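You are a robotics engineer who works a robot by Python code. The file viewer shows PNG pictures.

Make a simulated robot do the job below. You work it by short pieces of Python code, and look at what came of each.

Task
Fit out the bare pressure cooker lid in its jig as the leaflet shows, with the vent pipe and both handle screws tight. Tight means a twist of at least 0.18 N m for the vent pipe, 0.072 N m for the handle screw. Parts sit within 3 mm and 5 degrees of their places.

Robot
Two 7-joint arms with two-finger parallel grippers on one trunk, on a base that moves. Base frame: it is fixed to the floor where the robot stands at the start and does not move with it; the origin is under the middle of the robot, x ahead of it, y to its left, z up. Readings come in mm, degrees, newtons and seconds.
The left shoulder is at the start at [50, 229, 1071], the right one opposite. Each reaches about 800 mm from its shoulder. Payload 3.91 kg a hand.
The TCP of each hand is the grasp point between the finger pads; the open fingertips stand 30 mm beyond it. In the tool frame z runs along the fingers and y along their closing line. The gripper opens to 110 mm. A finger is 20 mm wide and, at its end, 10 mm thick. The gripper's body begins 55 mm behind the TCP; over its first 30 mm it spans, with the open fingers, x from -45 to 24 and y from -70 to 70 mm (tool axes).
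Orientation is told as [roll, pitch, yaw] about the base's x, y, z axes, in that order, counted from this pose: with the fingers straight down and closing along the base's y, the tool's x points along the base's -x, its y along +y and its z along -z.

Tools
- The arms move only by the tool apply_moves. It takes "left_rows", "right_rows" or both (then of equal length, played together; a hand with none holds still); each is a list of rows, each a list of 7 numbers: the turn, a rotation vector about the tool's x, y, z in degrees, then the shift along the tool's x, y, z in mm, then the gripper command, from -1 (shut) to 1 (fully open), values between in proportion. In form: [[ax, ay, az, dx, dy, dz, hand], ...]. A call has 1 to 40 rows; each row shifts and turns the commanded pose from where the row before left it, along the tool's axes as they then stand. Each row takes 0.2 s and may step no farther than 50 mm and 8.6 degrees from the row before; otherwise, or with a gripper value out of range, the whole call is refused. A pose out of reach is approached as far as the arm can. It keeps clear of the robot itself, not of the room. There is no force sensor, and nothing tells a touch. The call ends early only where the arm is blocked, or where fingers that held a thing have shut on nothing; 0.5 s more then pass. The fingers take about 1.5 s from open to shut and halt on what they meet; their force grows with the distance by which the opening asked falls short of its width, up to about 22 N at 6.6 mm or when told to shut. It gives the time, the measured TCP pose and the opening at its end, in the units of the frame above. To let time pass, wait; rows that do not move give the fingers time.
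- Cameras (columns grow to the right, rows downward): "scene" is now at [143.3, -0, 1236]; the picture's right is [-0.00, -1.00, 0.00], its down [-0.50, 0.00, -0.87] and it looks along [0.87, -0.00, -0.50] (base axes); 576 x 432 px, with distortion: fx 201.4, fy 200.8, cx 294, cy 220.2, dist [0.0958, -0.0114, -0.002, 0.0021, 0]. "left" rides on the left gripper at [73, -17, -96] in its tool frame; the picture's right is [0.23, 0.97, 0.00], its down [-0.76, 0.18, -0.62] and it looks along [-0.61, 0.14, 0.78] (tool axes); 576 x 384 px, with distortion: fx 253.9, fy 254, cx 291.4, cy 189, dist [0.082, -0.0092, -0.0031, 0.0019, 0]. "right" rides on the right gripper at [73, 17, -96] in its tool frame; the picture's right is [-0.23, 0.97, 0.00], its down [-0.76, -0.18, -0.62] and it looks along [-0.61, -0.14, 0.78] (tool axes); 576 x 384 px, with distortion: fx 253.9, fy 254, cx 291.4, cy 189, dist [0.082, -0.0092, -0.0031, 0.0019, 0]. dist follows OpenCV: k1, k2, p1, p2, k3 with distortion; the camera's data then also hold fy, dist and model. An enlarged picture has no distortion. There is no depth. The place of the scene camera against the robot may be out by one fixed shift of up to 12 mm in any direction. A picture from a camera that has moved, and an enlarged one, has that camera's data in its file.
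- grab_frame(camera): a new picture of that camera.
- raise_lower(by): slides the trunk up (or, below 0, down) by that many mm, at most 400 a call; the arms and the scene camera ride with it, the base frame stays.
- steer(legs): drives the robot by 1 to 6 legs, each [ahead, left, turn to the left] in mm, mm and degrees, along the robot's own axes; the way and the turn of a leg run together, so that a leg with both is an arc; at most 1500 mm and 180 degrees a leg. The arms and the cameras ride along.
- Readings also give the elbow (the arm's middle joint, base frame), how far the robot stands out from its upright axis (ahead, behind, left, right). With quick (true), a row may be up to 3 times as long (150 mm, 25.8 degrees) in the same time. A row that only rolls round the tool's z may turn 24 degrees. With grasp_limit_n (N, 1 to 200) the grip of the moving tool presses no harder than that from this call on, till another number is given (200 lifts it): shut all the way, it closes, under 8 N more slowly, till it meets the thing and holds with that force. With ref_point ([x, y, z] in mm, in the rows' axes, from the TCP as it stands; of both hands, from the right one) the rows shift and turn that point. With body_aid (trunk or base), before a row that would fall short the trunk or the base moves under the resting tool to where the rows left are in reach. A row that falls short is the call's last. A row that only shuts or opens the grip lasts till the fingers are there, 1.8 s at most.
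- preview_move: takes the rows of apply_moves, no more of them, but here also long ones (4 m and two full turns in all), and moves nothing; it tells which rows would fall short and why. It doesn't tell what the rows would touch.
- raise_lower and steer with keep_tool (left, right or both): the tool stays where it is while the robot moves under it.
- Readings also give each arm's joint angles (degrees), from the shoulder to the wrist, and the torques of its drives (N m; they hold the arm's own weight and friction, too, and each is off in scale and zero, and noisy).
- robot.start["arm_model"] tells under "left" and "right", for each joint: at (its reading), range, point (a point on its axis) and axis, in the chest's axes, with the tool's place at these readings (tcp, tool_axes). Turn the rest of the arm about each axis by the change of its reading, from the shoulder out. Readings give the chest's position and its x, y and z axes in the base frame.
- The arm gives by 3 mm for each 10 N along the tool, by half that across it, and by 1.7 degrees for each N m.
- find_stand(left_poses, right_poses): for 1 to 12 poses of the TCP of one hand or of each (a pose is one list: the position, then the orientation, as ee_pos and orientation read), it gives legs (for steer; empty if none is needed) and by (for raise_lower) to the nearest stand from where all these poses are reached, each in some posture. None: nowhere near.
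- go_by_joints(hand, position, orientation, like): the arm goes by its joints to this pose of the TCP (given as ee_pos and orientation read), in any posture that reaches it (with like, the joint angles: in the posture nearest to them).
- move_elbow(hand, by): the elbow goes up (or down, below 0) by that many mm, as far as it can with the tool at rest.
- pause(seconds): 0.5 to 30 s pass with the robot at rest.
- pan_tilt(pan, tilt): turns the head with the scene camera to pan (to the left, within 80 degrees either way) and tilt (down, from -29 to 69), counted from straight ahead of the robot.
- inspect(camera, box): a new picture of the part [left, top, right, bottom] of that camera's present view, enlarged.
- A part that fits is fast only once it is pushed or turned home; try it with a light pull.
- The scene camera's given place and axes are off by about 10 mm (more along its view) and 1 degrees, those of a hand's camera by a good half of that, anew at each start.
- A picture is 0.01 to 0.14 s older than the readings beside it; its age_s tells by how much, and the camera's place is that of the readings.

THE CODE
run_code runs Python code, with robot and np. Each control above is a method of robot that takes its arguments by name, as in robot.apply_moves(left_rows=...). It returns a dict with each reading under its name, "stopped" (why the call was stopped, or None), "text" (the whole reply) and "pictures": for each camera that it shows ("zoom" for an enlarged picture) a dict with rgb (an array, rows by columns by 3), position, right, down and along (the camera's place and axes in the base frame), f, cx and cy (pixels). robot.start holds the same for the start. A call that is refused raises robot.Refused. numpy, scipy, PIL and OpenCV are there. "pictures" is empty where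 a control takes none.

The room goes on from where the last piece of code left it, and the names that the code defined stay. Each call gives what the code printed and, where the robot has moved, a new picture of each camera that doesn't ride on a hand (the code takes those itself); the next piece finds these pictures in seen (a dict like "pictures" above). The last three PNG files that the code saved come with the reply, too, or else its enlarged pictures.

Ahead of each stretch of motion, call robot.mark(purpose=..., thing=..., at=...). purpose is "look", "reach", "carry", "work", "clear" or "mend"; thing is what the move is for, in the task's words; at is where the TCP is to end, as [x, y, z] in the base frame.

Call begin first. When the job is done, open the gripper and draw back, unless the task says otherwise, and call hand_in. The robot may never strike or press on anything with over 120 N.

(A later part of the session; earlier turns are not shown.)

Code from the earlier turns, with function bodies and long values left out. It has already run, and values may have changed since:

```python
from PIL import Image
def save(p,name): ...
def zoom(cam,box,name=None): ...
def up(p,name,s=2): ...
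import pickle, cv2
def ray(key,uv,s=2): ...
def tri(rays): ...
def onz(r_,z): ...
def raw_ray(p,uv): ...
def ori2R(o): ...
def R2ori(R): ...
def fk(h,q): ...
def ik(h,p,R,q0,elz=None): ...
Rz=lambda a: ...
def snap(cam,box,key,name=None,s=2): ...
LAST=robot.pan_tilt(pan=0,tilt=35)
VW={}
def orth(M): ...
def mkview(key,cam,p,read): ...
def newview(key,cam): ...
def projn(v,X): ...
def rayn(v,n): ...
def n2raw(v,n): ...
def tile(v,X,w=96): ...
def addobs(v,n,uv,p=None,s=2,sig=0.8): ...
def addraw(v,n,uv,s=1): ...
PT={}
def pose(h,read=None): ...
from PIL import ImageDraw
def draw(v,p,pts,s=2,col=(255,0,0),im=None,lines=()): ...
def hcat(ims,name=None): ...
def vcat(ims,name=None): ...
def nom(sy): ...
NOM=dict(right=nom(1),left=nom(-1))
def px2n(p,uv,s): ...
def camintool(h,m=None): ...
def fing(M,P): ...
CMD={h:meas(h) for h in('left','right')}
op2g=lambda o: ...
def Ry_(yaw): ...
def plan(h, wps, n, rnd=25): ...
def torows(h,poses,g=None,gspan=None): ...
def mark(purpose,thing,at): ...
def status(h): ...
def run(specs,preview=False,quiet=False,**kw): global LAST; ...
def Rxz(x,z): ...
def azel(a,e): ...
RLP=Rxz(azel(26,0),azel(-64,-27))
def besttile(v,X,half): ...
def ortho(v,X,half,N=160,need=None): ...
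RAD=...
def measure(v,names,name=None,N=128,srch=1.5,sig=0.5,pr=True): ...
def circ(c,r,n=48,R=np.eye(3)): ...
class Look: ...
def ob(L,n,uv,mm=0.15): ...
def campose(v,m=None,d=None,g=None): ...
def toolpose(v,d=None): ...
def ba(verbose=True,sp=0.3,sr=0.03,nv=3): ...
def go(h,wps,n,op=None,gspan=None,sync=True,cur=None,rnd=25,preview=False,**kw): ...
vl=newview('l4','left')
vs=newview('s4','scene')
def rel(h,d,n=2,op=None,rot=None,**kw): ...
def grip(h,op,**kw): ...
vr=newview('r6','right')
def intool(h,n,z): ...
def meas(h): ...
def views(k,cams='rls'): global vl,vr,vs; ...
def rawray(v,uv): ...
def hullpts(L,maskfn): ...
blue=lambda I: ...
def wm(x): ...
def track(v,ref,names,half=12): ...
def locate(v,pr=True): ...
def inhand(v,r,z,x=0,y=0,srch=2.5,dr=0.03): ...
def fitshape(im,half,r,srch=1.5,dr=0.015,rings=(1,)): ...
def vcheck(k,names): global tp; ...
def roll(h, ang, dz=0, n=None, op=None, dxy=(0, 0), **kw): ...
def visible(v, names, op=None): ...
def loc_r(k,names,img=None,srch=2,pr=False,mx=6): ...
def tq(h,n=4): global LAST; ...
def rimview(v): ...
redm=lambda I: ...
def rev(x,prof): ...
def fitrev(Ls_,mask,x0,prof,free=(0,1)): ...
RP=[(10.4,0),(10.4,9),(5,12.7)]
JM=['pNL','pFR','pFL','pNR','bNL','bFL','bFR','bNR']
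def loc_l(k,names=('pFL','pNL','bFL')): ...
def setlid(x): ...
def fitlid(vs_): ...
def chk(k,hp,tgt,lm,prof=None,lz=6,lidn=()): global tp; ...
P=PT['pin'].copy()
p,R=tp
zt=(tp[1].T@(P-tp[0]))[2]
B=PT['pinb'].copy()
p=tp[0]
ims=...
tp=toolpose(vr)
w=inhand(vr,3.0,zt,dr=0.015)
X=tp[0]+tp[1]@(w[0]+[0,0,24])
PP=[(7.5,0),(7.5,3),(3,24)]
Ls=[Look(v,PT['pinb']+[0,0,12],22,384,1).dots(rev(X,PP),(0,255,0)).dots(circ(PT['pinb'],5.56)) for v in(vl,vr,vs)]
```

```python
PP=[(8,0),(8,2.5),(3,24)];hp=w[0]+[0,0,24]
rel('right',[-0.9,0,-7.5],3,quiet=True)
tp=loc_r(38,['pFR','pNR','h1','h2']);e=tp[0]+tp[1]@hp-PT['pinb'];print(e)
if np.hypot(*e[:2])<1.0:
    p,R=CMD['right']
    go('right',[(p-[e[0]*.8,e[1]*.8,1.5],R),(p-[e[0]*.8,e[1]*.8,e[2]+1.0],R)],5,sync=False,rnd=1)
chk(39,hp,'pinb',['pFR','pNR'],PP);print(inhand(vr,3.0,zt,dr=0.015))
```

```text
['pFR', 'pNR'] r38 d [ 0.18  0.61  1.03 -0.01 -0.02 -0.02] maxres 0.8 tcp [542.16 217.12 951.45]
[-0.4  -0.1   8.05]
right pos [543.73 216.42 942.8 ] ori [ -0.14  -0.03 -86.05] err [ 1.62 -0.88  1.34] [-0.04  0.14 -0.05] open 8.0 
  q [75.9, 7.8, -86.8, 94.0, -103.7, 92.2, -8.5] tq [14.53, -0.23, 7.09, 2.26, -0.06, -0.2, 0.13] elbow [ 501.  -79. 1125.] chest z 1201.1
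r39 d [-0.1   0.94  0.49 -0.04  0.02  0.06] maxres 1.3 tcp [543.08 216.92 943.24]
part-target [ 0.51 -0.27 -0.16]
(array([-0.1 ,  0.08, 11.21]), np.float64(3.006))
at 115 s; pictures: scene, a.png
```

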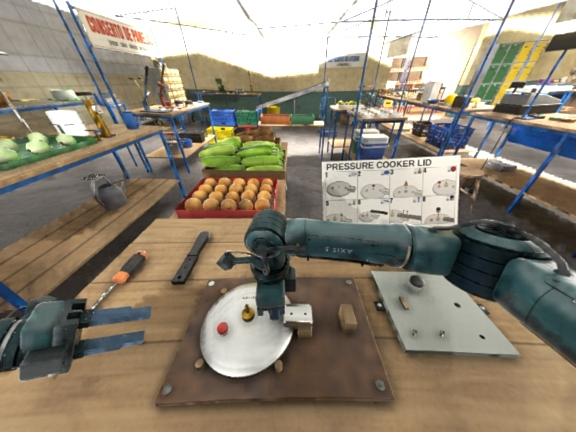

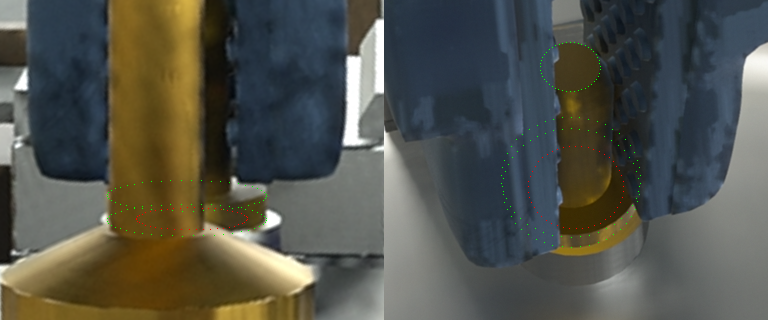

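```python
print({n:PT[n] for n in('Hp','H1','H2','h1','h2','pinb')})
def mosaic(v,c,hu,hv,res):
    A,B=np.meshgrid(np.arange(-hu,hu,1/res),np.arange(-hv,hv,1/res),indexing='xy')
    n=projn(v,np.array(c)+np.stack([A,-B,0*A],-1)); out=np.zeros(A.shape+(3,),'u1')
    for p in sorted(v['tiles'],key=lambda p:p['f']):
        u=n*p['f']+[p['cx'],p['cy']];Hh,W=p['rgb'].shape[:2]; m=(u[...,0]>1)&(u[...,0]<W-2)&(u[...,1]>1)&(u[...,1]<Hh-2)
        if m.any(): out[m]=cv2.remap(p['rgb'],u[...,0].astype('f4'),u[...,1].astype('f4'),cv2.INTER_CUBIC)[m]
    im=Image.fromarray((255*(out/255)**.7).astype('u1'));d=ImageDraw.Draw(im)
    for uu in range(int(np.ceil((c[0]-hu)/20))*20,int(c[0]+hu),20): x=(uu-c[0]+hu)*res;d.line([x,0,x,8],fill=(255,0,0));d.text((x+2,0),str(uu),fill=(255,0,0))
    for vv in range(int(np.ceil((c[1]-hv)/10))*10,int(c[1]+hv),10): y=(c[1]+hv-vv)*res;d.line([0,y,8,y],fill=(255,0,0));d.text((10,y-5),str(vv),fill=(255,0,0))
    return im
tile(vs,[770,497,872]);tile(vs,[640,655,872],110)
vcat([mosaic(VW['l2'],[770,497,875],125,28,5),mosaic(vs,[770,497,875],125,28,5)],'a.png')
vcat([mosaic(VW['l2'],[680,658,872],125,28,5),mosaic(vs,[680,658,872],125,28,5)],'b.png')
```

```text
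{'Hp': array([671.88, 494.95, 874.12]), 'H1': array([707.79, 495.82, 874.12]), 'H2': array([737.77, 496.57, 874.12]), 'h1': array([542.77, 181.06, 911.87]), 'h2': array([542.96, 151.09, 911.84]), 'pinb': array([542.58, 217.11, 908.2 ])}
Traceback (most recent call last):
  File "code64", line 13, in <module>
    tile(vs,[770,497,872]);tile(vs,[640,655,872],110)
    ~~~~^^^^^^^^^^^^^^^^^^
  File "code12", line 28, in tile
    assert v['clock']==LAST['clock']
           ^^^^^^^^^^^^^^^^^^^^^^^^^
AssertionError
at 115 s; pictures: none, as the robot has not moved
```

```python
def loc_s(k,names=('pNL','pNR','bNR','bNL')):
    views(k,'s');locate(vs,False);measure(vs,names,pr=False);locate(vs,False)
loc_s(39)
tile(vs,[770,497,872]);tile(vs,[640,655,872],110)
vcat([mosaic(VW['l2'],[770,497,875],125,28,5),mosaic(vs,[770,497,875],125,28,5)],'a.png')
vcat([mosaic(VW['l2'],[670,658,872],125,28,5),mosaic(vs,[670,658,872],125,28,5)],'b.png')
```

```text
at 115 s; pictures: a.png, b.png
```

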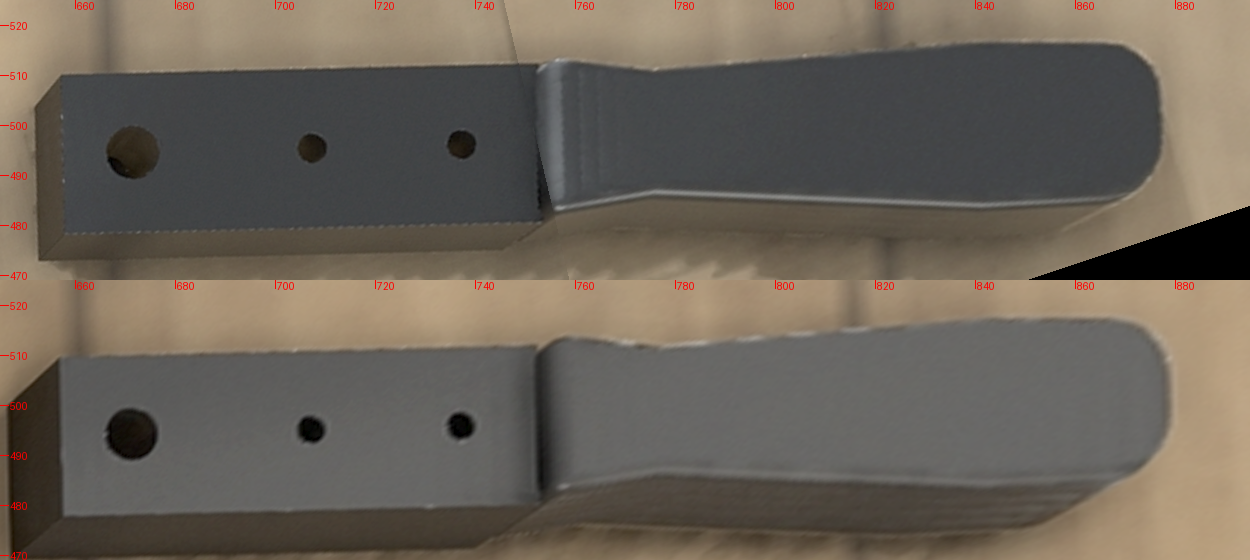

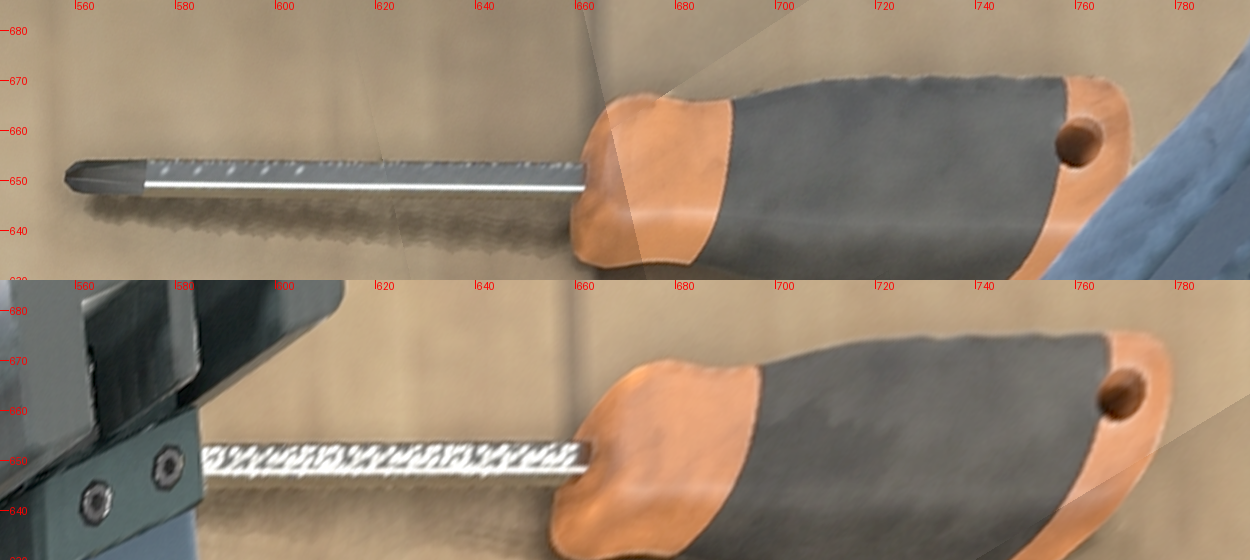

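```python
hd=PT['H2']-PT['Hp'];hd/=np.linalg.norm(hd);hy=np.degrees(np.arctan2(hd[1],hd[0]));print(hy)
G=PT['Hp']+104*hd;G[2]=892.
CMD['left']=toolpose(vl)
run(dict(left=(plan('left',[(G+[-10,0,65],Ry_(180+hy)),(G,Ry_(180+hy))],22),op2g(48))),preview=True)
mark('clear','the yellow lock pin',[543,217,978])
grip('right',18,quiet=True)
p,R=tp;CMD['right']=(p-[0,0,.8],R);B=PT['scB']
SP=dict(left=(plan('left',[(G+[-10,0,65],Ry_(180+hy)),(G+[0,0,26],Ry_(180+hy))],23),op2g(48)),
 right=(plan('right',[((p[0],p[1],982),Ry_(-86)),((B[0],B[1],955),Ry_(20)),((B[0],B[1],925),Ry_(20))],23,18),op2g(18)))
mark('reach','the handle',G)
run(SP)
views(40,'rl');locate(vl,False);locate(vr,False)
im=measure(vl,['H2','H1'],srch=3);locate(vl)
hcat([Image.fromarray(vl['raw']['rgb']),im],'a.png')
```

```text
1.4119231163517199
{'left_rows': (np.float64(4.8), np.float64(19.5))}
every row is in reach
left pos [776.45 496.99 917.13] ori [   0.02    0.19 -178.65] err [ 0.61 -0.52 -0.87] [-0.02 -0.19 -0.06] open 47.5 
  q [85.3, 26.5, -105.6, 36.1, -78.0, 76.0, 10.0] tq [17.79, 0.7, 3.36, -1.16, 0.05, 0.13, 0.17] elbow [ 486.  522. 1173.] chest z 1205.6
right pos [ 530.75 -135.59  924.75] ori [-0.05 -0.27 19.7 ] err [-0.39 -0.59 -0.25] [ 0.04 -0.27 -0.3 ] open 17.8 
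  q [73.3, 70.2, -88.1, 117.6, -101.7, 80.3, -151.3] tq [9.6, 2.81, 6.76, 1.62, -0.12, -0.27, 0.16] elbow [ 316. -343. 1169.] chest z 1205.6
l40 H2(1.12,0.13,r2.86) H1(1.41,0.16,r2.86) 
l40 d [ 0.67 -0.01  0.53 -0.05  0.02 -0.03] maxres 1.4 tcp [775.99 496.93 917.93]
at 121 s; pictures: scene, a.png
```

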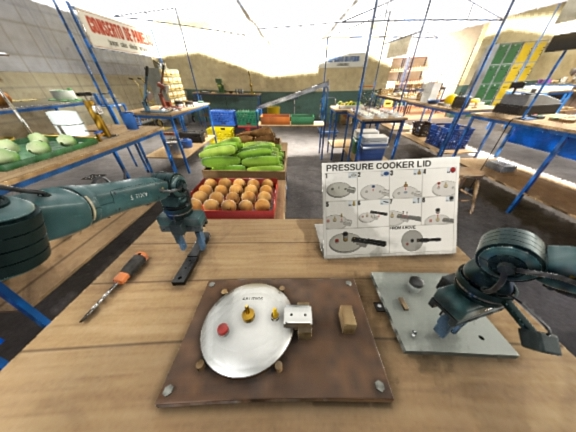

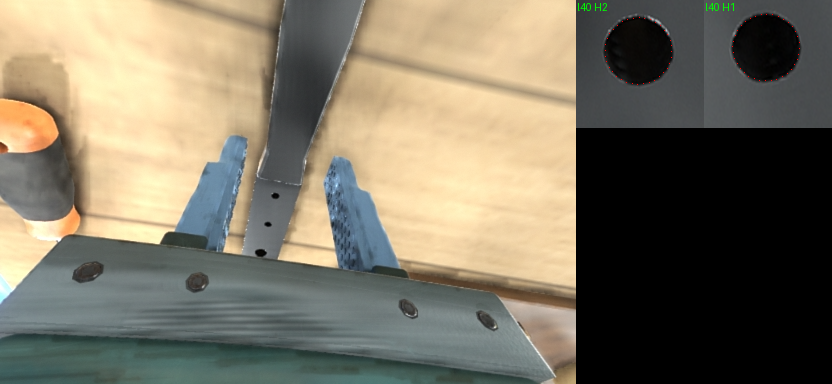

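```python
measure(vl,['Hp'],srch=3)
Lsd=Look(vl,[745,651,874],38,384,1.1)
go('left',[(G,Ry_(180+hy))],5,cur=toolpose(vl),op=38,quiet=True)
grip('left',0,grasp_limit_n=200)
views(41,'l');locate(vl,False);im=measure(vl,['H2','H1'],srch=3);locate(vl)
lp=toolpose(vl);HT={n:lp[1].T@(PT[n]-lp[0]) for n in('Hp','H1','H2')};print(HT)
for n in('H1','H2'): print(inhand(vl,2.86,HT[n][2],HT[n][0],HT[n][1],dr=0.015))
hcat([Image.fromarray(vl['raw']['rgb']),Lsd.im,im],'a.png')
```

```text
l40 Hp(0.04,0.03,r5.25) 
left pos [777.45 497.24 891.02] ori [   0.     -0.11 -178.67] err [ 1.61 -0.27 -0.98] [-0.01  0.11 -0.08] open 32.1 
  q [82.0, 24.2, -105.3, 31.3, -77.7, 74.4, 7.6] tq [18.31, 1.06, 3.32, -1.6, 0.04, 0.17, 0.15] elbow [ 487.  511. 1161.] chest z 1205.6
l41 H2(2.09,-0.06,r2.86) H1(2.32,-0.01,r2.84) 
l41 d [-0.29  0.05  1.57  0.    0.02 -0.02] maxres 1.9 tcp [776.36 497.47 891.94]
{'Hp': array([-104.47,    0.08,   18.07]), 'H1': array([-68.54,   0.05,  17.98]), 'H2': array([-38.55,  -0.  ,  17.92])}
(array([-68.55,   0.02,  17.98]), np.float64(2.882))
(array([-38.53,   0.02,  17.92]), np.float64(2.894))
at 123 s; pictures: scene, a.png
```

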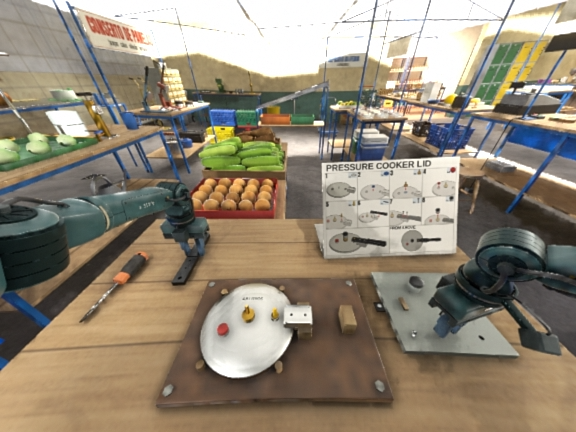

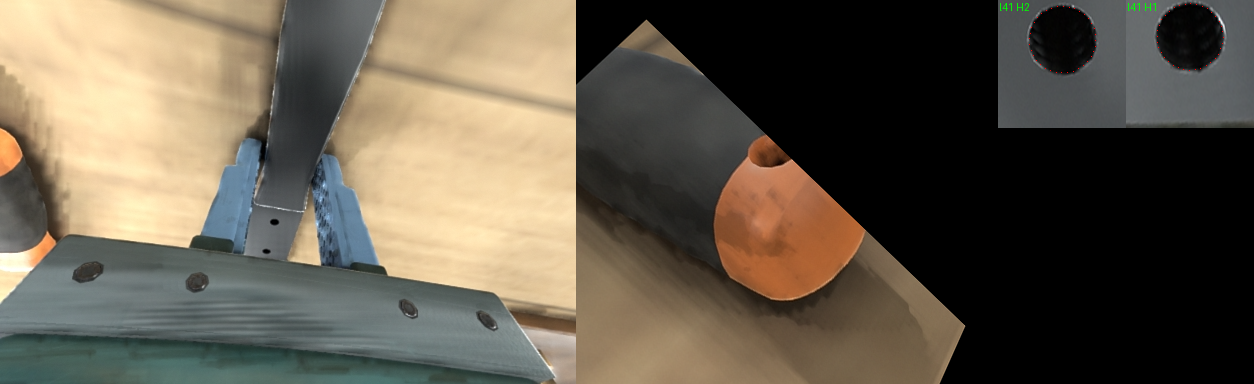

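```python
def htarget():
    d=PT['h2']-PT['pinb'];d[2]=0;d/=np.linalg.norm(d);R=Ry_(180+np.degrees(np.arctan2(d[1],d[0])))
    return PT['h2']+[0,0,14.2]-R@HT['H2'],R
T,Rt=htarget();print(T,R2ori(Rt))
mark('carry','the handle',T)
p=lp[0]
go('left',[(p+[-6,0,85],lp[1]),(np.r_[T[:2],995],Rt),(T+[0,0,26],Rt)],24,cur=lp,rnd=24)
views(42,'ls');locate(vl,False);locate(vs,False)
vis=visible(vl,JM);print(vis)
ims=[measure(vl,vis,srch=3),measure(vs,['pNL','pNR','bNR','bNL'])];locate(vl);locate(vs)
lp=toolpose(vl)
for n in('H1','H2'): print(inhand(vl,2.88,HT[n][2],HT[n][0],HT[n][1],dr=0.015))
L=Look(vs,PT['h1']+[0,10,20],36,384,1.8)
for n in HT: L.dots(circ(lp[0]+lp[1]@HT[n],RAD[n]),(0,255,0))
L.dots(circ(PT['pinb']+[0,0,2.5],8))
vcat([hcat([i for i in ims if i]),hcat([Image.fromarray(vl['raw']['rgb']),L.im])],'a.png')
```

```text
[543.18 112.53 943.96] [ 0.    0.   90.33]
left pos [544.05 112.41 969.22] ori [-0.03 -0.11 90.63] err [ 0.87 -0.12 -0.74] [ 0.11 -0.03  0.29] open 32.4 
  q [95.7, 4.1, -103.9, 92.6, -84.8, 76.4, -2.3] tq [14.1, 0.71, 6.96, -0.85, 0.01, 0.05, 0.19] elbow [ 509.  405. 1228.] chest z 1201.5
['pFR']
l42 pFR(0.43,-0.45,r6.96) 
s42 pNL(0.01,0.08,r6.96) pNR(0.03,0.20,r6.96) bNR(-0.03,0.20,r7.02) bNL(0.05,0.11,r7.04) 
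l42 d [-0.84 -0.27  1.4   0.    0.02 -0.  ] maxres 0.7 tcp [543.61 112.68 969.35]
s42 d [-0.05 -0.15  0.11 -0.   -0.    0.01] maxres 0.3
(array([-68.56,   0.02,  17.98]), np.float64(2.908))
(array([-38.53,   0.  ,  17.92]), np.float64(2.918))
at 128 s; pictures: scene, a.png
```

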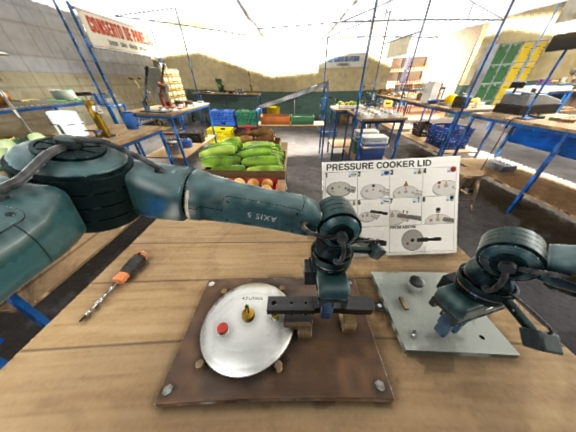

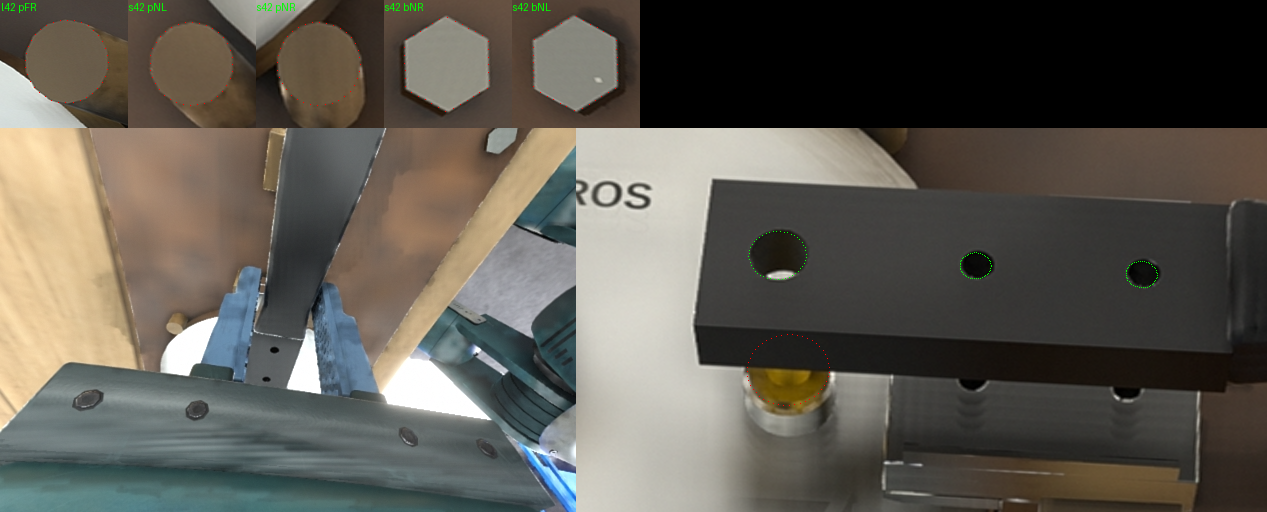

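```python
def hchk(k):
    global lp
    views(k,'ls');locate(vl,False);locate(vs,False)
    measure(vl,visible(vl,JM),srch=3,pr=False);measure(vs,['pNL','pNR','bNR'],pr=False);locate(vl);locate(vs,False)
    lp=toolpose(vl)
    for n in('H1','H2'): print(inhand(vl,2.9,HT[n][2],HT[n][0],HT[n][1],dr=0.015))
    print('Hp',lp[0]+lp[1]@HT['Hp']-PT['pinb']-[0,0,17.9],'H2',lp[0]+lp[1]@HT['H2']-PT['h2']-[0,0,14.2])
    L=Look(vs,PT['h1']+[0,5,12],32,384,1.8)
    for n in HT: L.dots(circ(lp[0]+lp[1]@HT[n],RAD[n]),(0,255,0))
    L.dots(circ(PT['pinb']+[0,0,24],3)); M=Look(vl,PT['h2']+[0,0,5],24,384,1.2)
    hcat([L.im,M.im],'a.png')
rel('left',[-0.3,-0.1,-16],6,rot=[0,0,-0.25])
hchk(43)
```

```text
left pos [544.18 113.46 952.86] ori [ 0.03 -0.06 90.11] err [ 1.3   1.03 -1.1 ] [0.06 0.03 0.03] open 32.4 
  q [94.2, 4.0, -105.1, 92.4, -86.3, 75.1, -2.6] tq [14.09, 0.47, 6.95, -0.66, 0.04, 0.07, 0.19] elbow [ 511.  405. 1222.] chest z 1201.4
l43 d [0.55 1.25 1.26 0.05 0.05 0.01] maxres 1.2 tcp [543.55 114.17 953.35]
(array([-68.56,   0.01,  17.98]), np.float64(2.909))
(array([-38.54,   0.01,  17.92]), np.float64(2.923))
Hp [0.64 1.56 9.31] H2 [0.49 1.66 9.44]
at 129 s; pictures: scene, a.png
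```

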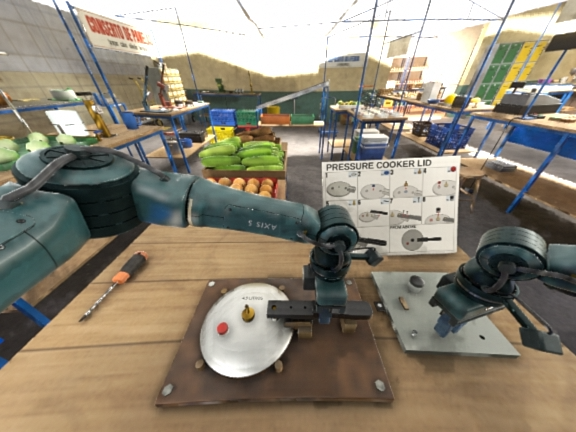

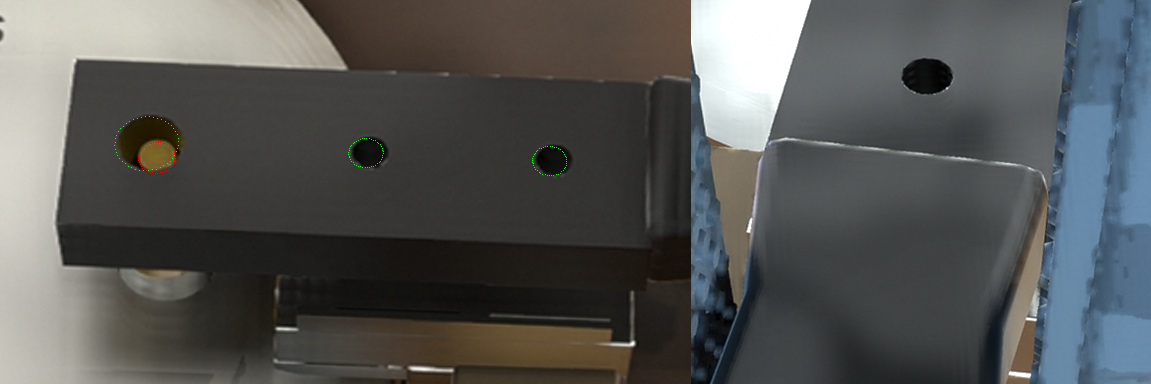

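```python
p,R=CMD['left']
go('left',[(p+[-0.4,-1.1,-1.5],R),(p+[-0.4,-1.1,-9.2],R)],5,sync=False,rnd=1)
hchk(44)
def sfit(v,X,r,srch=1.5,dr=0.03):
    half=r*1.25+2;im=ortho(v,X,half,160);s,_=fitshape(im,half,r,srch,dr);return np.r_[-s[:2],s[2]]
for n,m in(('Hp','pinb'),('H1','h1'),('H2','h2')): print(n,sfit(vs,np.r_[PT[m][:2],(lp[0]+lp[1]@HT[n])[2]],RAD[n]))
```

```text
left pos [543.86 111.99 944.11] ori [ 0.04  0.03 90.17] err [ 1.38  0.65 -0.64] [-0.03  0.04  0.09] open 32.4 
  q [93.3, 3.5, -105.8, 91.9, -87.1, 74.4, -2.4] tq [13.76, -0.26, 6.95, -0.69, -0.01, 0.07, 0.22] elbow [ 510.  401. 1214.] chest z 1201.4
l44 d [-0.12  0.27  0.59  0.02  0.04 -0.04] maxres 0.0 tcp [543.86 112.03 944.14]
(array([-68.56,   0.03,  17.98]), np.float64(2.912))
(array([-38.53,   0.01,  17.92]), np.float64(2.922))
Hp [ 0.84 -0.62 -0.09] H2 [ 0.76 -0.52  0.16]
Hp [1.45 0.02 5.2 ]
H1 [ 0.16 -0.51  2.82]
H2 [ 0.06 -0.56  2.81]
at 130 s; pictures: scene, a.png
```

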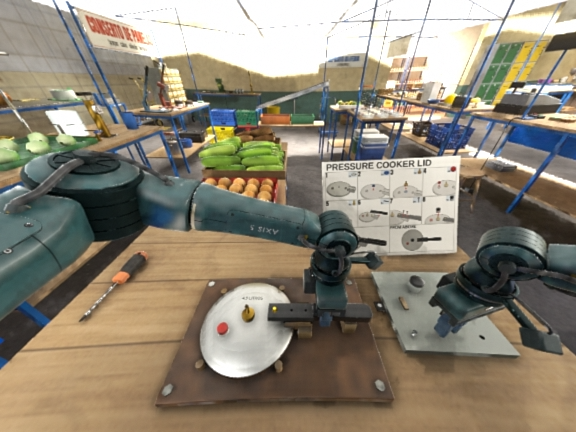

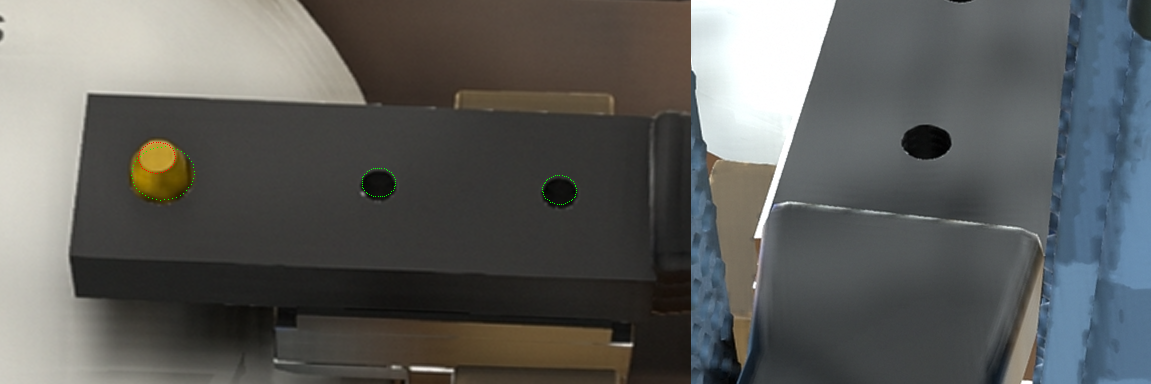

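```python
rel('left',[0,0.4,-0.3],2)
loc_s(45,('pNL','pNR','bNR','bNL'))
for n,m in(('H1','h1'),('H2','h2')): print(n,sfit(vs,np.r_[PT[m][:2],926.0],RAD[n]))
print('pin',sfit(vs,PT['pinb']+[0,0,24],3),'vent',sfit(vs,np.r_[PT['stud'][:2],943],2.47))
```

```text
left pos [543.79 111.97 943.91] ori [ 0.03  0.03 90.16] err [ 1.31  0.24 -0.55] [-0.03  0.03  0.08] open 32.4 
  q [93.3, 3.5, -105.8, 91.9, -87.1, 74.4, -2.4] tq [13.65, -0.22, 6.65, -1.1, 0.0, 0.04, 0.15] elbow [ 510.  401. 1214.] chest z 1201.4
H1 [ 0.05 -0.56  2.81]
H2 [ 0.05 -0.57  2.81]
pin [ 0.34 -0.03  3.08] vent [ 0.04 -0.17  2.5 ]
at 131 s; pictures: scene, 648_zoom.png, 649_zoom.png, 650_zoom.png
```

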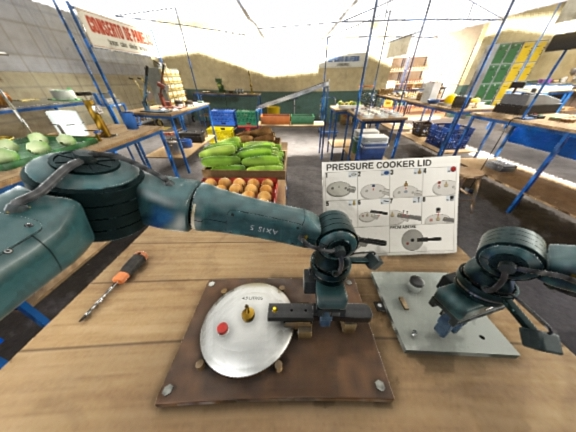

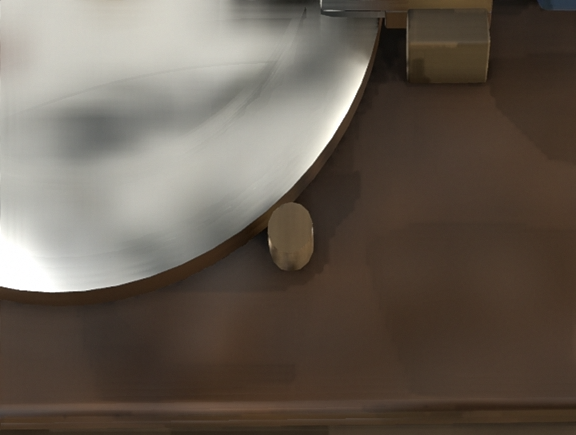

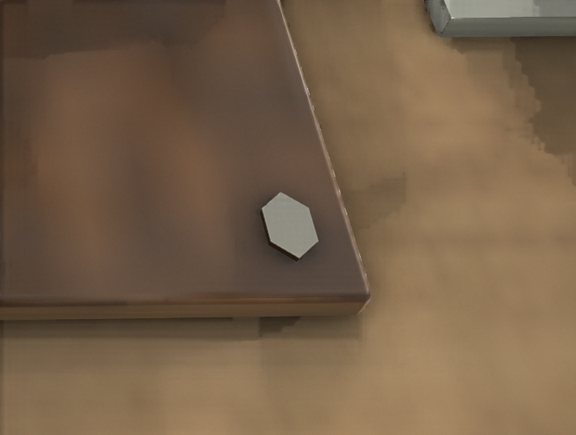

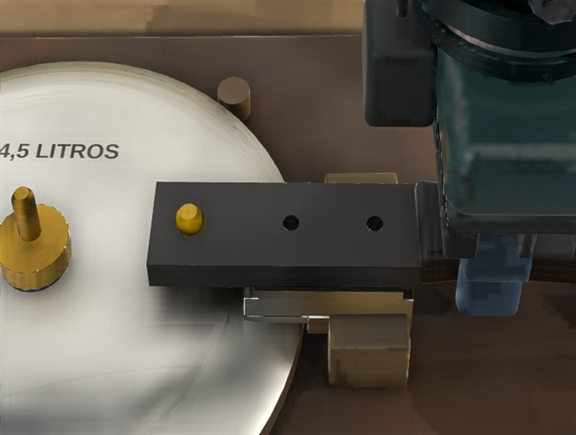

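```python
rel('left',[0,0.3,0.15],1,quiet=True)
loc_s(46,('pNL','pNR','bNR','bNL'))
for n,m in(('H1','h1'),('H2','h2')): print(n,sfit(vs,np.r_[PT[m][:2],926.0],RAD[n]))
print('pin',sfit(vs,PT['pinb']+[0,0,24],3),'vent',sfit(vs,np.r_[PT['stud'][:2],943],2.47))
Image.new('RGB',(8,8)).save('a.png')
```

```text
H1 [-0.24 -0.51  2.82]
H2 [-0.31 -0.53  2.85]
pin [ 0.36 -0.05  3.08] vent [ 0.05 -0.17  2.5 ]
at 131 s; pictures: scene, a.png
```

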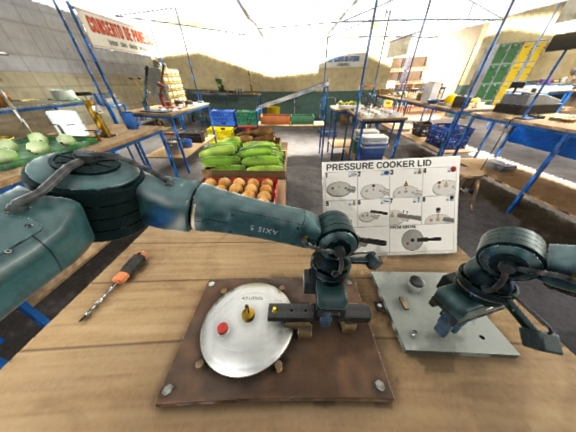

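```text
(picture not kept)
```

```python
rel('left',[0.25,0.45,0],1,quiet=True)
loc_s(47,('pNL','pNR','bNR','bNL'))
for n,m in(('H1','h1'),('H2','h2')): print(n,sfit(vs,np.r_[PT[m][:2],926.0],RAD[n]))
print('pin',sfit(vs,PT['pinb']+[0,0,24],3),'vent',sfit(vs,np.r_[PT['stud'][:2],943],2.47))
Image.new('RGB',(8,8)).save('a.png')
```

```text
H1 [0.03 0.46 2.84]
H2 [-0.02  0.42  2.86]
pin [ 0.29 -0.02  3.09] vent [ 0.02 -0.18  2.51]
at 132 s; pictures: scene, a.png
```

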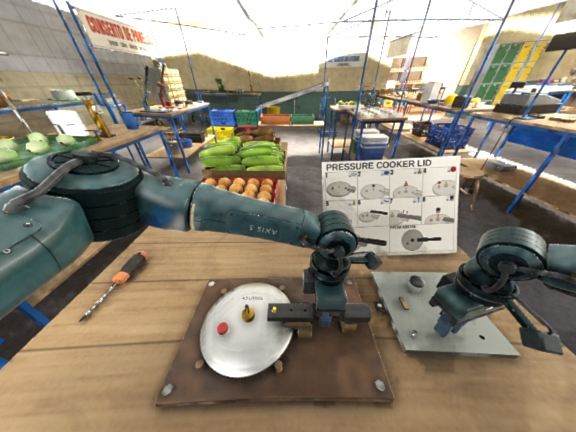

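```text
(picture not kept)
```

```python
PLP2=np.array([480,540,990])-RLP@NOM['left'][0]
mark('clear','the handle',PLP2)
grip('left',46,quiet=True)
p,R=meas('left')
go('left',[(p+[0,0,62],R),(PLP2+[15,-25,50],Rxz(azel(16,0),azel(-74,-33))),(PLP2,RLP)],24,op=50,rnd=22)
views(48);locate(vr,False);locate(vl,False);locate(vs,False)
ims=[measure(vr,['scB','scA'],srch=2.5),measure(vl,['pFL','pNL','bFL','bNR'],srch=4),measure(vs,['pNL','pNR','bNR','pFR'],pr=False)];locate(vr);locate(vl);locate(vs)
for n,m in(('H1','h1'),('H2','h2')): print(n,sfit(vs,np.r_[PT[m][:2],926.0],RAD[n]))
L=Look(vl,[543,185,922],20,384,2)
for n in('h1','h2'): L.dots(circ(np.r_[PT[n][:2],926.0],2.9))
vcat([hcat(ims),L.im],'a.png')
```

```text
left pos [455.79 423.49 961.12] ori [  63.     -0.03 -154.15] err [ 0.53 -0.69 -0.44] [-0.01  0.03 -0.15] open 50.0 
  q [77.1, 100.8, -113.9, 129.7, -26.3, 26.3, -11.4] tq [2.74, 1.59, 4.63, 1.96, 0.46, 0.25, 0.15] elbow [ 162.  707. 1201.] chest z 1198.5
r48 scB(-0.03,-0.46,r3.55) scA(-0.10,-0.47,r3.55) 
l48 pNL(0.83,-0.34,r6.97) bNR(1.26,-1.06,r7.18) 
r48 d [ 0.68  0.17  1.27 -0.01 -0.02 -0.01] maxres 0.8 tcp [ 530.9  -135.08  924.95]
l48 d [-0.16  0.58 -0.22  0.02 -0.01 -0.04] maxres 1.3 tcp [455.09 423.56 960.98]
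s48 d [-0.06 -0.09  0.08  0.    0.    0.  ] maxres 0.3
H1 [-0.26  0.43  2.81]
H2 [-0.39  0.45  2.82]
at 137 s; pictures: scene, a.png
```

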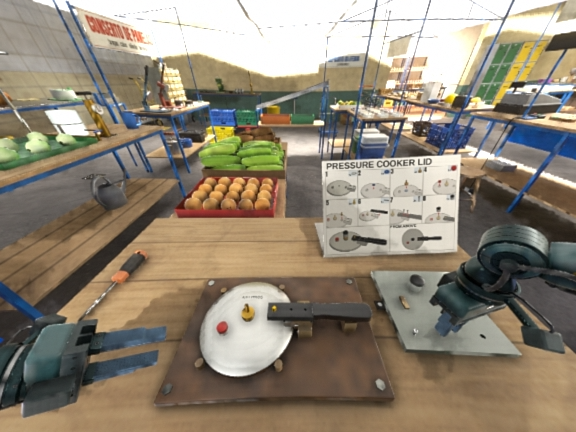

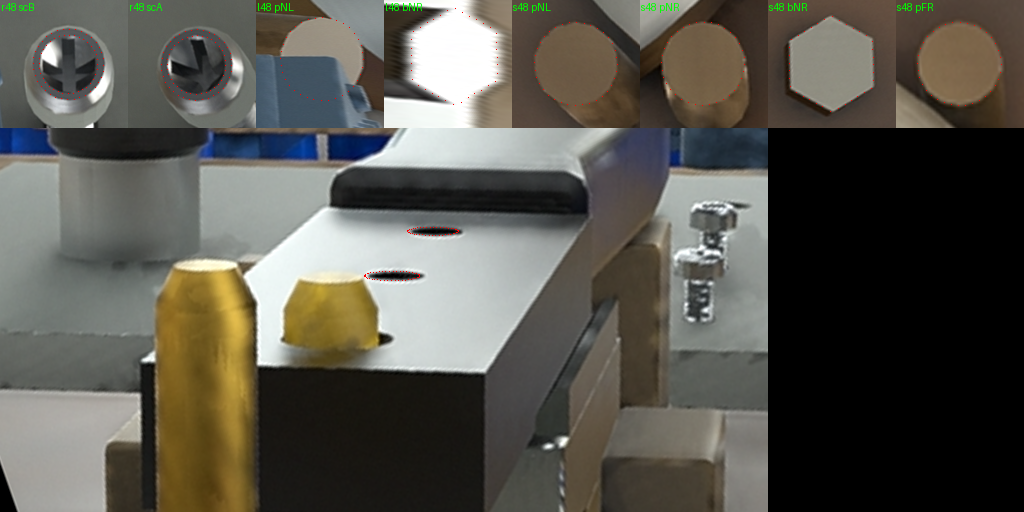

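```python
P=PT['scB'].copy();T=np.r_[P[:2],909.6]
mark('reach','the first handle screw',T)
go('right',[(T,Ry_(20))],4,cur=toolpose(vr))
def loc_l(k):
    views(k,'l');r=VW['l48'];vl['d']=np.r_[r['pos']+r['d'][:3]-vl['pos'],0,0,0];measure(vl,['pNL','bNR'],srch=2.5,pr=False);locate(vl,False)
views(49,'r');locate(vr,False);measure(vr,['scB','scA'],srch=2.5);locate(vr);tp=toolpose(vr);print(tp[1].T@(P-tp[0]))
loc_l(49)
SPf=[(3.55,0),(4.6,-1.2),(4.6,-4.5)]
op=LAST['right_opening']+1.8
hcat([Look(v,P-[0,0,4],12,320,1.3).pads(tp,op).dots(rev(P,SPf)).im for v in(vl,vr)],'a.png')
```

```text
right pos [ 530.63 -135.02  908.59] ori [-0.02 -0.16 20.2 ] err [-0.51 -0.02 -1.01] [ 0.03 -0.16  0.2 ] open 17.8 
  q [72.1, 69.8, -88.6, 117.0, -102.8, 79.0, -151.8] tq [9.81, 2.98, 6.83, 1.88, -0.13, -0.25, 0.15] elbow [ 319. -342. 1162.] chest z 1198.5
r49 scB(-0.93,0.10,r3.53) scA(-0.99,-0.25,r3.53) 
r49 d [ 1.05 -0.02  1.85  0.03 -0.03 -0.01] maxres 1.2 tcp [ 531.19 -135.09  909.27]
[ 0.08  0.11 23.48]
at 139 s; pictures: scene, a.png
```

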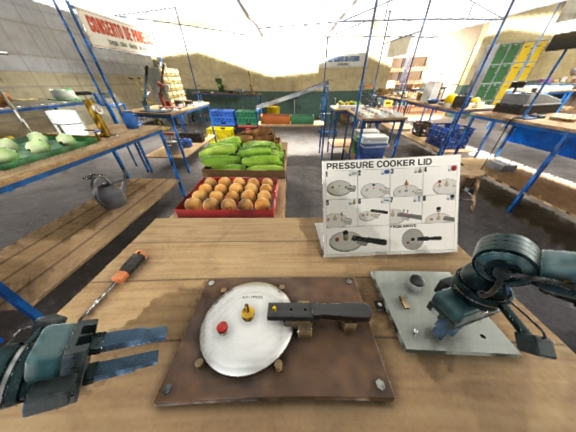

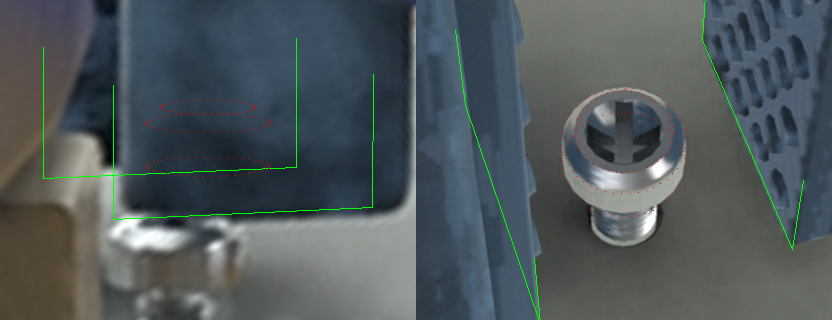

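```python
grip('right',0,grasp_limit_n=9,quiet=True)
mark('carry','the first handle screw',[543,181,958])
rel('right',[0,0,32],5)
views(50,'r');locate(vr);tp=toolpose(vr);w=inhand(vr,3.551,23.5,dr=0.015);print(w)
loc_l(50);X=tp[0]+tp[1]@w[0]
SPf=[(3.55,0),(4.6,-1.2),(4.6,-4.6),(2.5,-25)]
hcat([Look(v,X-[0,0,12],18,360,1.1).dots(rev(X,SPf)).im for v in(vl,vr)],'a.png')
```

```text
right pos [ 531.18 -135.29  942.26] ori [ 0.03  0.12 20.14] err [ 0.04 -0.29  0.66] [-0.01  0.13  0.14] open 8.5 
  q [75.6, 70.7, -87.0, 118.4, -99.1, 83.1, -152.0] tq [10.55, 2.5, 7.21, 1.42, 0.04, -0.12, 0.08] elbow [ 318. -342. 1173.] chest z 1201.7
r50 d [-0.16  0.19 -0.56 -0.04  0.04  0.04] maxres 0.0 tcp [ 531.12 -135.3   942.21]
(array([ 0.24, -1.52, 23.5 ]), np.float64(3.58))
at 141 s; pictures: scene, a.png
```

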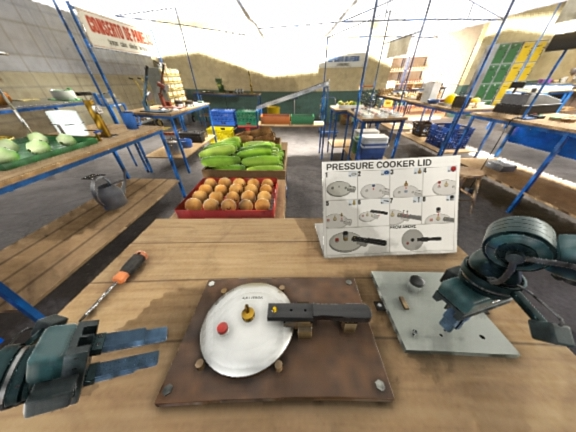

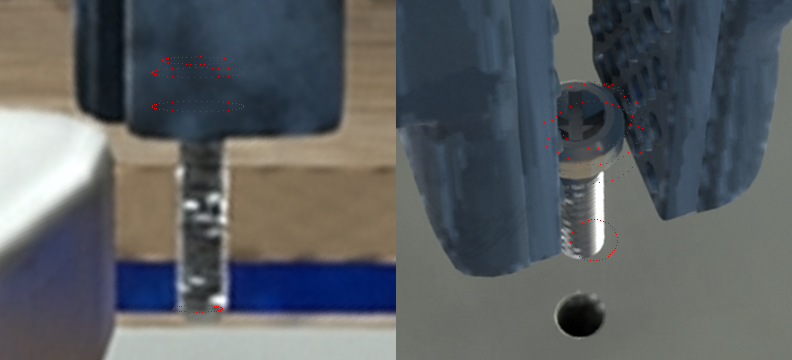

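```python
HZ=926.0
for n,m,o in(('A1','h1',(-0.26,0.5)),('A2','h2',(-0.39,0.5))): PT[n]=np.r_[PT[m][:2]+o,HZ];RAD[n]=2.87
T=np.r_[PT['h1'][:2],980.5];p=tp[0]
go('right',[((p[0],p[1]+20,996),Ry_(25)),((T[0],T[1],996),Ry_(66)),(T,Ry_(66))],15,cur=tp,rnd=16)
SPf=[(3.55,0),(4.6,-1.2),(4.6,-4.6),(2.4,-25.5)]
def schk(k,hole,zt,lm,half=15):
    global tp
    views(k,'r');locate(vr,False);im=measure(vr,visible(vr,JM)[:3]+lm,srch=2.5,N=80);locate(vr);tp=toolpose(vr)
    loc_l(k);X=tp[0]+tp[1]@[0.1,0,zt];print('tip-hole',tp[0]+tp[1]@[0.1,0,zt+25.5]-PT[hole])
    Ls=[Look(v,PT[hole]+[0,0,half-5],half,380,1.2).dots(rev(X,SPf)).dots(circ(PT[hole],2.87),(0,255,0)) for v in(vl,vr)]
    vcat([hcat([L.im for L in Ls])]+([im] if im else []),'a.png');return Ls
schk(51,'A1',23.5,['A1','A2']);
```

```text
right pos [542.74 183.99 979.77] ori [ 0.21 -0.04 65.97] err [-0.03  2.92 -0.73] [ 0.12  0.17 -0.03] open 8.5 
  q [83.4, 14.5, -88.3, 100.8, -96.1, 91.2, -159.7] tq [14.48, 1.32, 7.55, 1.86, -0.12, -0.23, 0.15] elbow [ 502. -116. 1165.] chest z 1201.2
r51 pNL(0.27,0.95,r6.93) pNR(0.38,1.29,r6.97) A1(-0.07,1.13,r2.90) A2(-0.16,1.29,r2.90) 
r51 d [ 0.16 -0.59  1.22 -0.1   0.01  0.04] maxres 2.3 tcp [542.53 182.6  980.44]
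tip-hole [-0.16  0.99  5.44]
at 144 s; pictures: scene, a.png
```

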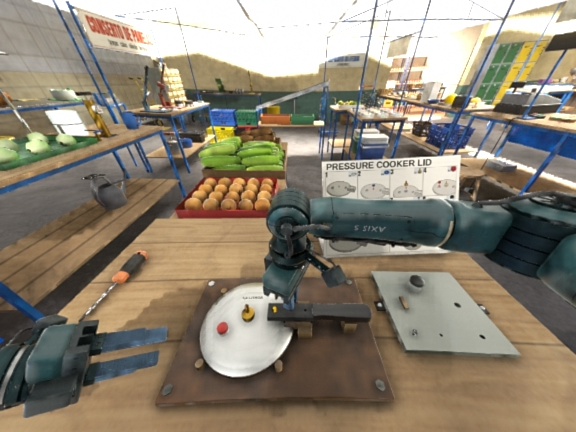

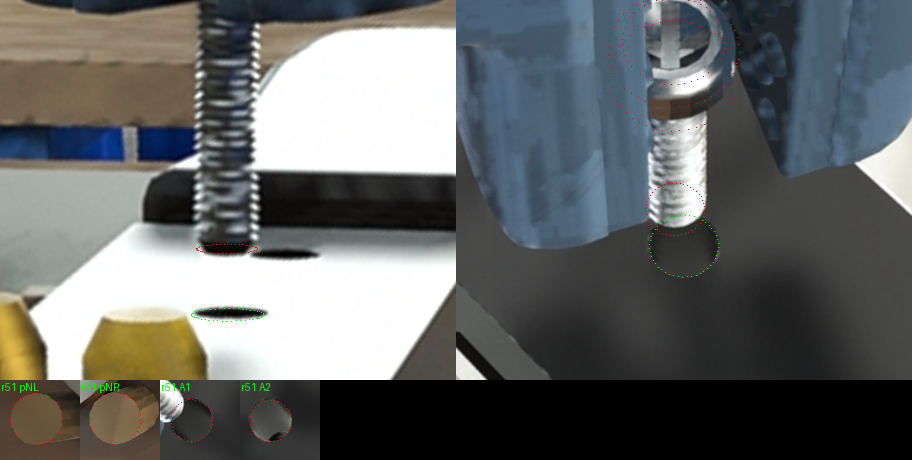

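```python
rel('right',[0.2,-1.1,-4.7],3)
schk(52,'A1',23.5,['A2'],10);
```

```text
right pos [541.79 180.02 974.89] ori [ 0.13 -0.09 65.98] err [-1.18  0.05 -0.91] [ 0.13  0.09 -0.02] open 8.5 
  q [82.9, 14.8, -88.7, 101.0, -96.7, 90.7, -159.8] tq [14.61, 0.07, 7.38, 1.4, -0.06, -0.17, 0.1] elbow [ 503. -117. 1165.] chest z 1201.2
r52 pNL(-0.84,-1.14,r6.94) pNR(-0.70,-0.87,r6.96) A2(-1.11,-0.74,r2.87) 
r52 d [ 0.95 -0.42  0.82 -0.01  0.02  0.01] maxres 1.5 tcp [542.56 180.71 975.47]
tip-hole [-0.03 -0.87  0.47]
at 145 s; pictures: scene, a.png
```

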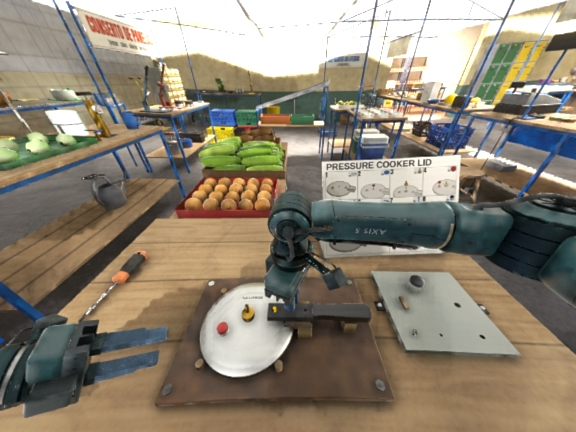

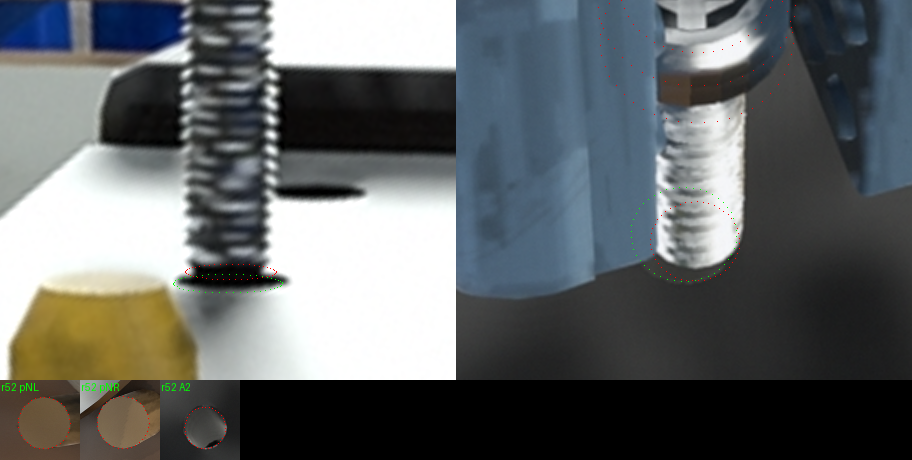

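```python
p,R=CMD['right']
run({'right':([(p+[0.05,0.55,-0.3],R),(p+[0.05,0.55,-1.2],R),(p+[0.05,0.5,-3],R),(p+[0.1,0.45,-6],R),(p+[0.1,0.4,-9],R),(p+[0.1,0.4,-12],R)],)})
schk(53,'A1',23.5,['A2'],11);
```

```text
right pos [542.61 180.74 963.7 ] ori [ 0.2  -0.08 65.96] err [-0.46  0.37 -0.1 ] [ 0.15  0.15 -0.04] open 8.5 
  q [81.9, 14.8, -89.6, 100.8, -97.9, 89.7, -160.0] tq [14.13, -0.15, 7.23, 1.45, -0.1, -0.25, 0.11] elbow [ 502. -116. 1157.] chest z 1201.2
r53 pNR(0.09,0.24,r6.96) A2(-0.18,0.16,r2.89) 
r53 d [ 0.29 -1.12  1.13 -0.01 -0.01  0.07] maxres 0.9 tcp [542.59 180.54 964.03]
tip-hole [ -0.09  -1.02 -10.97]
at 147 s; pictures: scene, a.png
```

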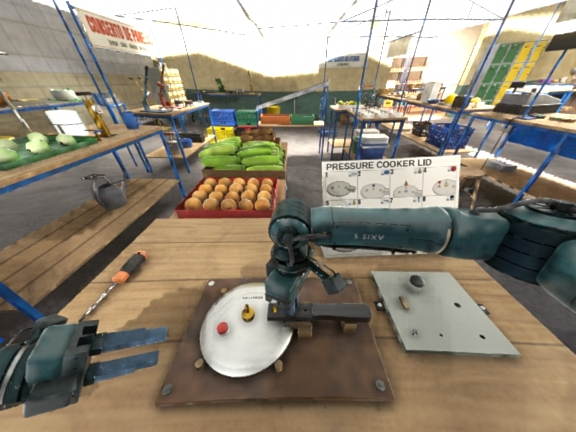

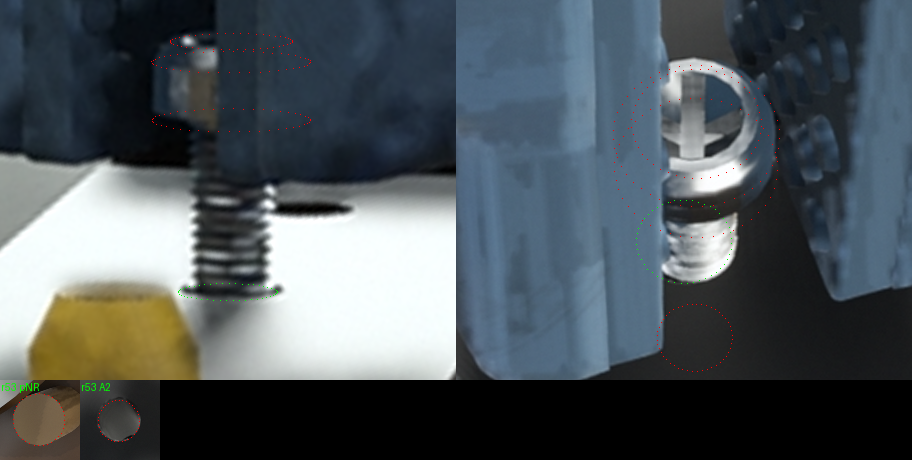

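```python
rel('right',[0.05,0.2,-6.5],5)
schk(54,'A1',23.5,['A2'],10);
```

```text
right pos [543.25 179.82 956.48] ori [ 0.2  -0.   65.97] err [ 0.13 -0.74 -0.82] [ 0.09  0.18 -0.03] open 8.6 
  q [81.2, 14.8, -90.2, 100.4, -98.6, 89.1, -160.2] tq [14.98, 0.27, 8.04, 1.65, -0.14, -0.22, 0.13] elbow [ 504. -120. 1157.] chest z 1200.8
r54 pNR(0.08,-0.75,r6.97) A2(0.14,-0.87,r2.88) 
r54 d [ 0.17  0.58  0.09 -0.   -0.    0.04] maxres 1.5 tcp [543.11 180.7  956.35]
tip-hole [  0.41  -0.88 -18.65]
at 148 s; pictures: scene, a.png
```

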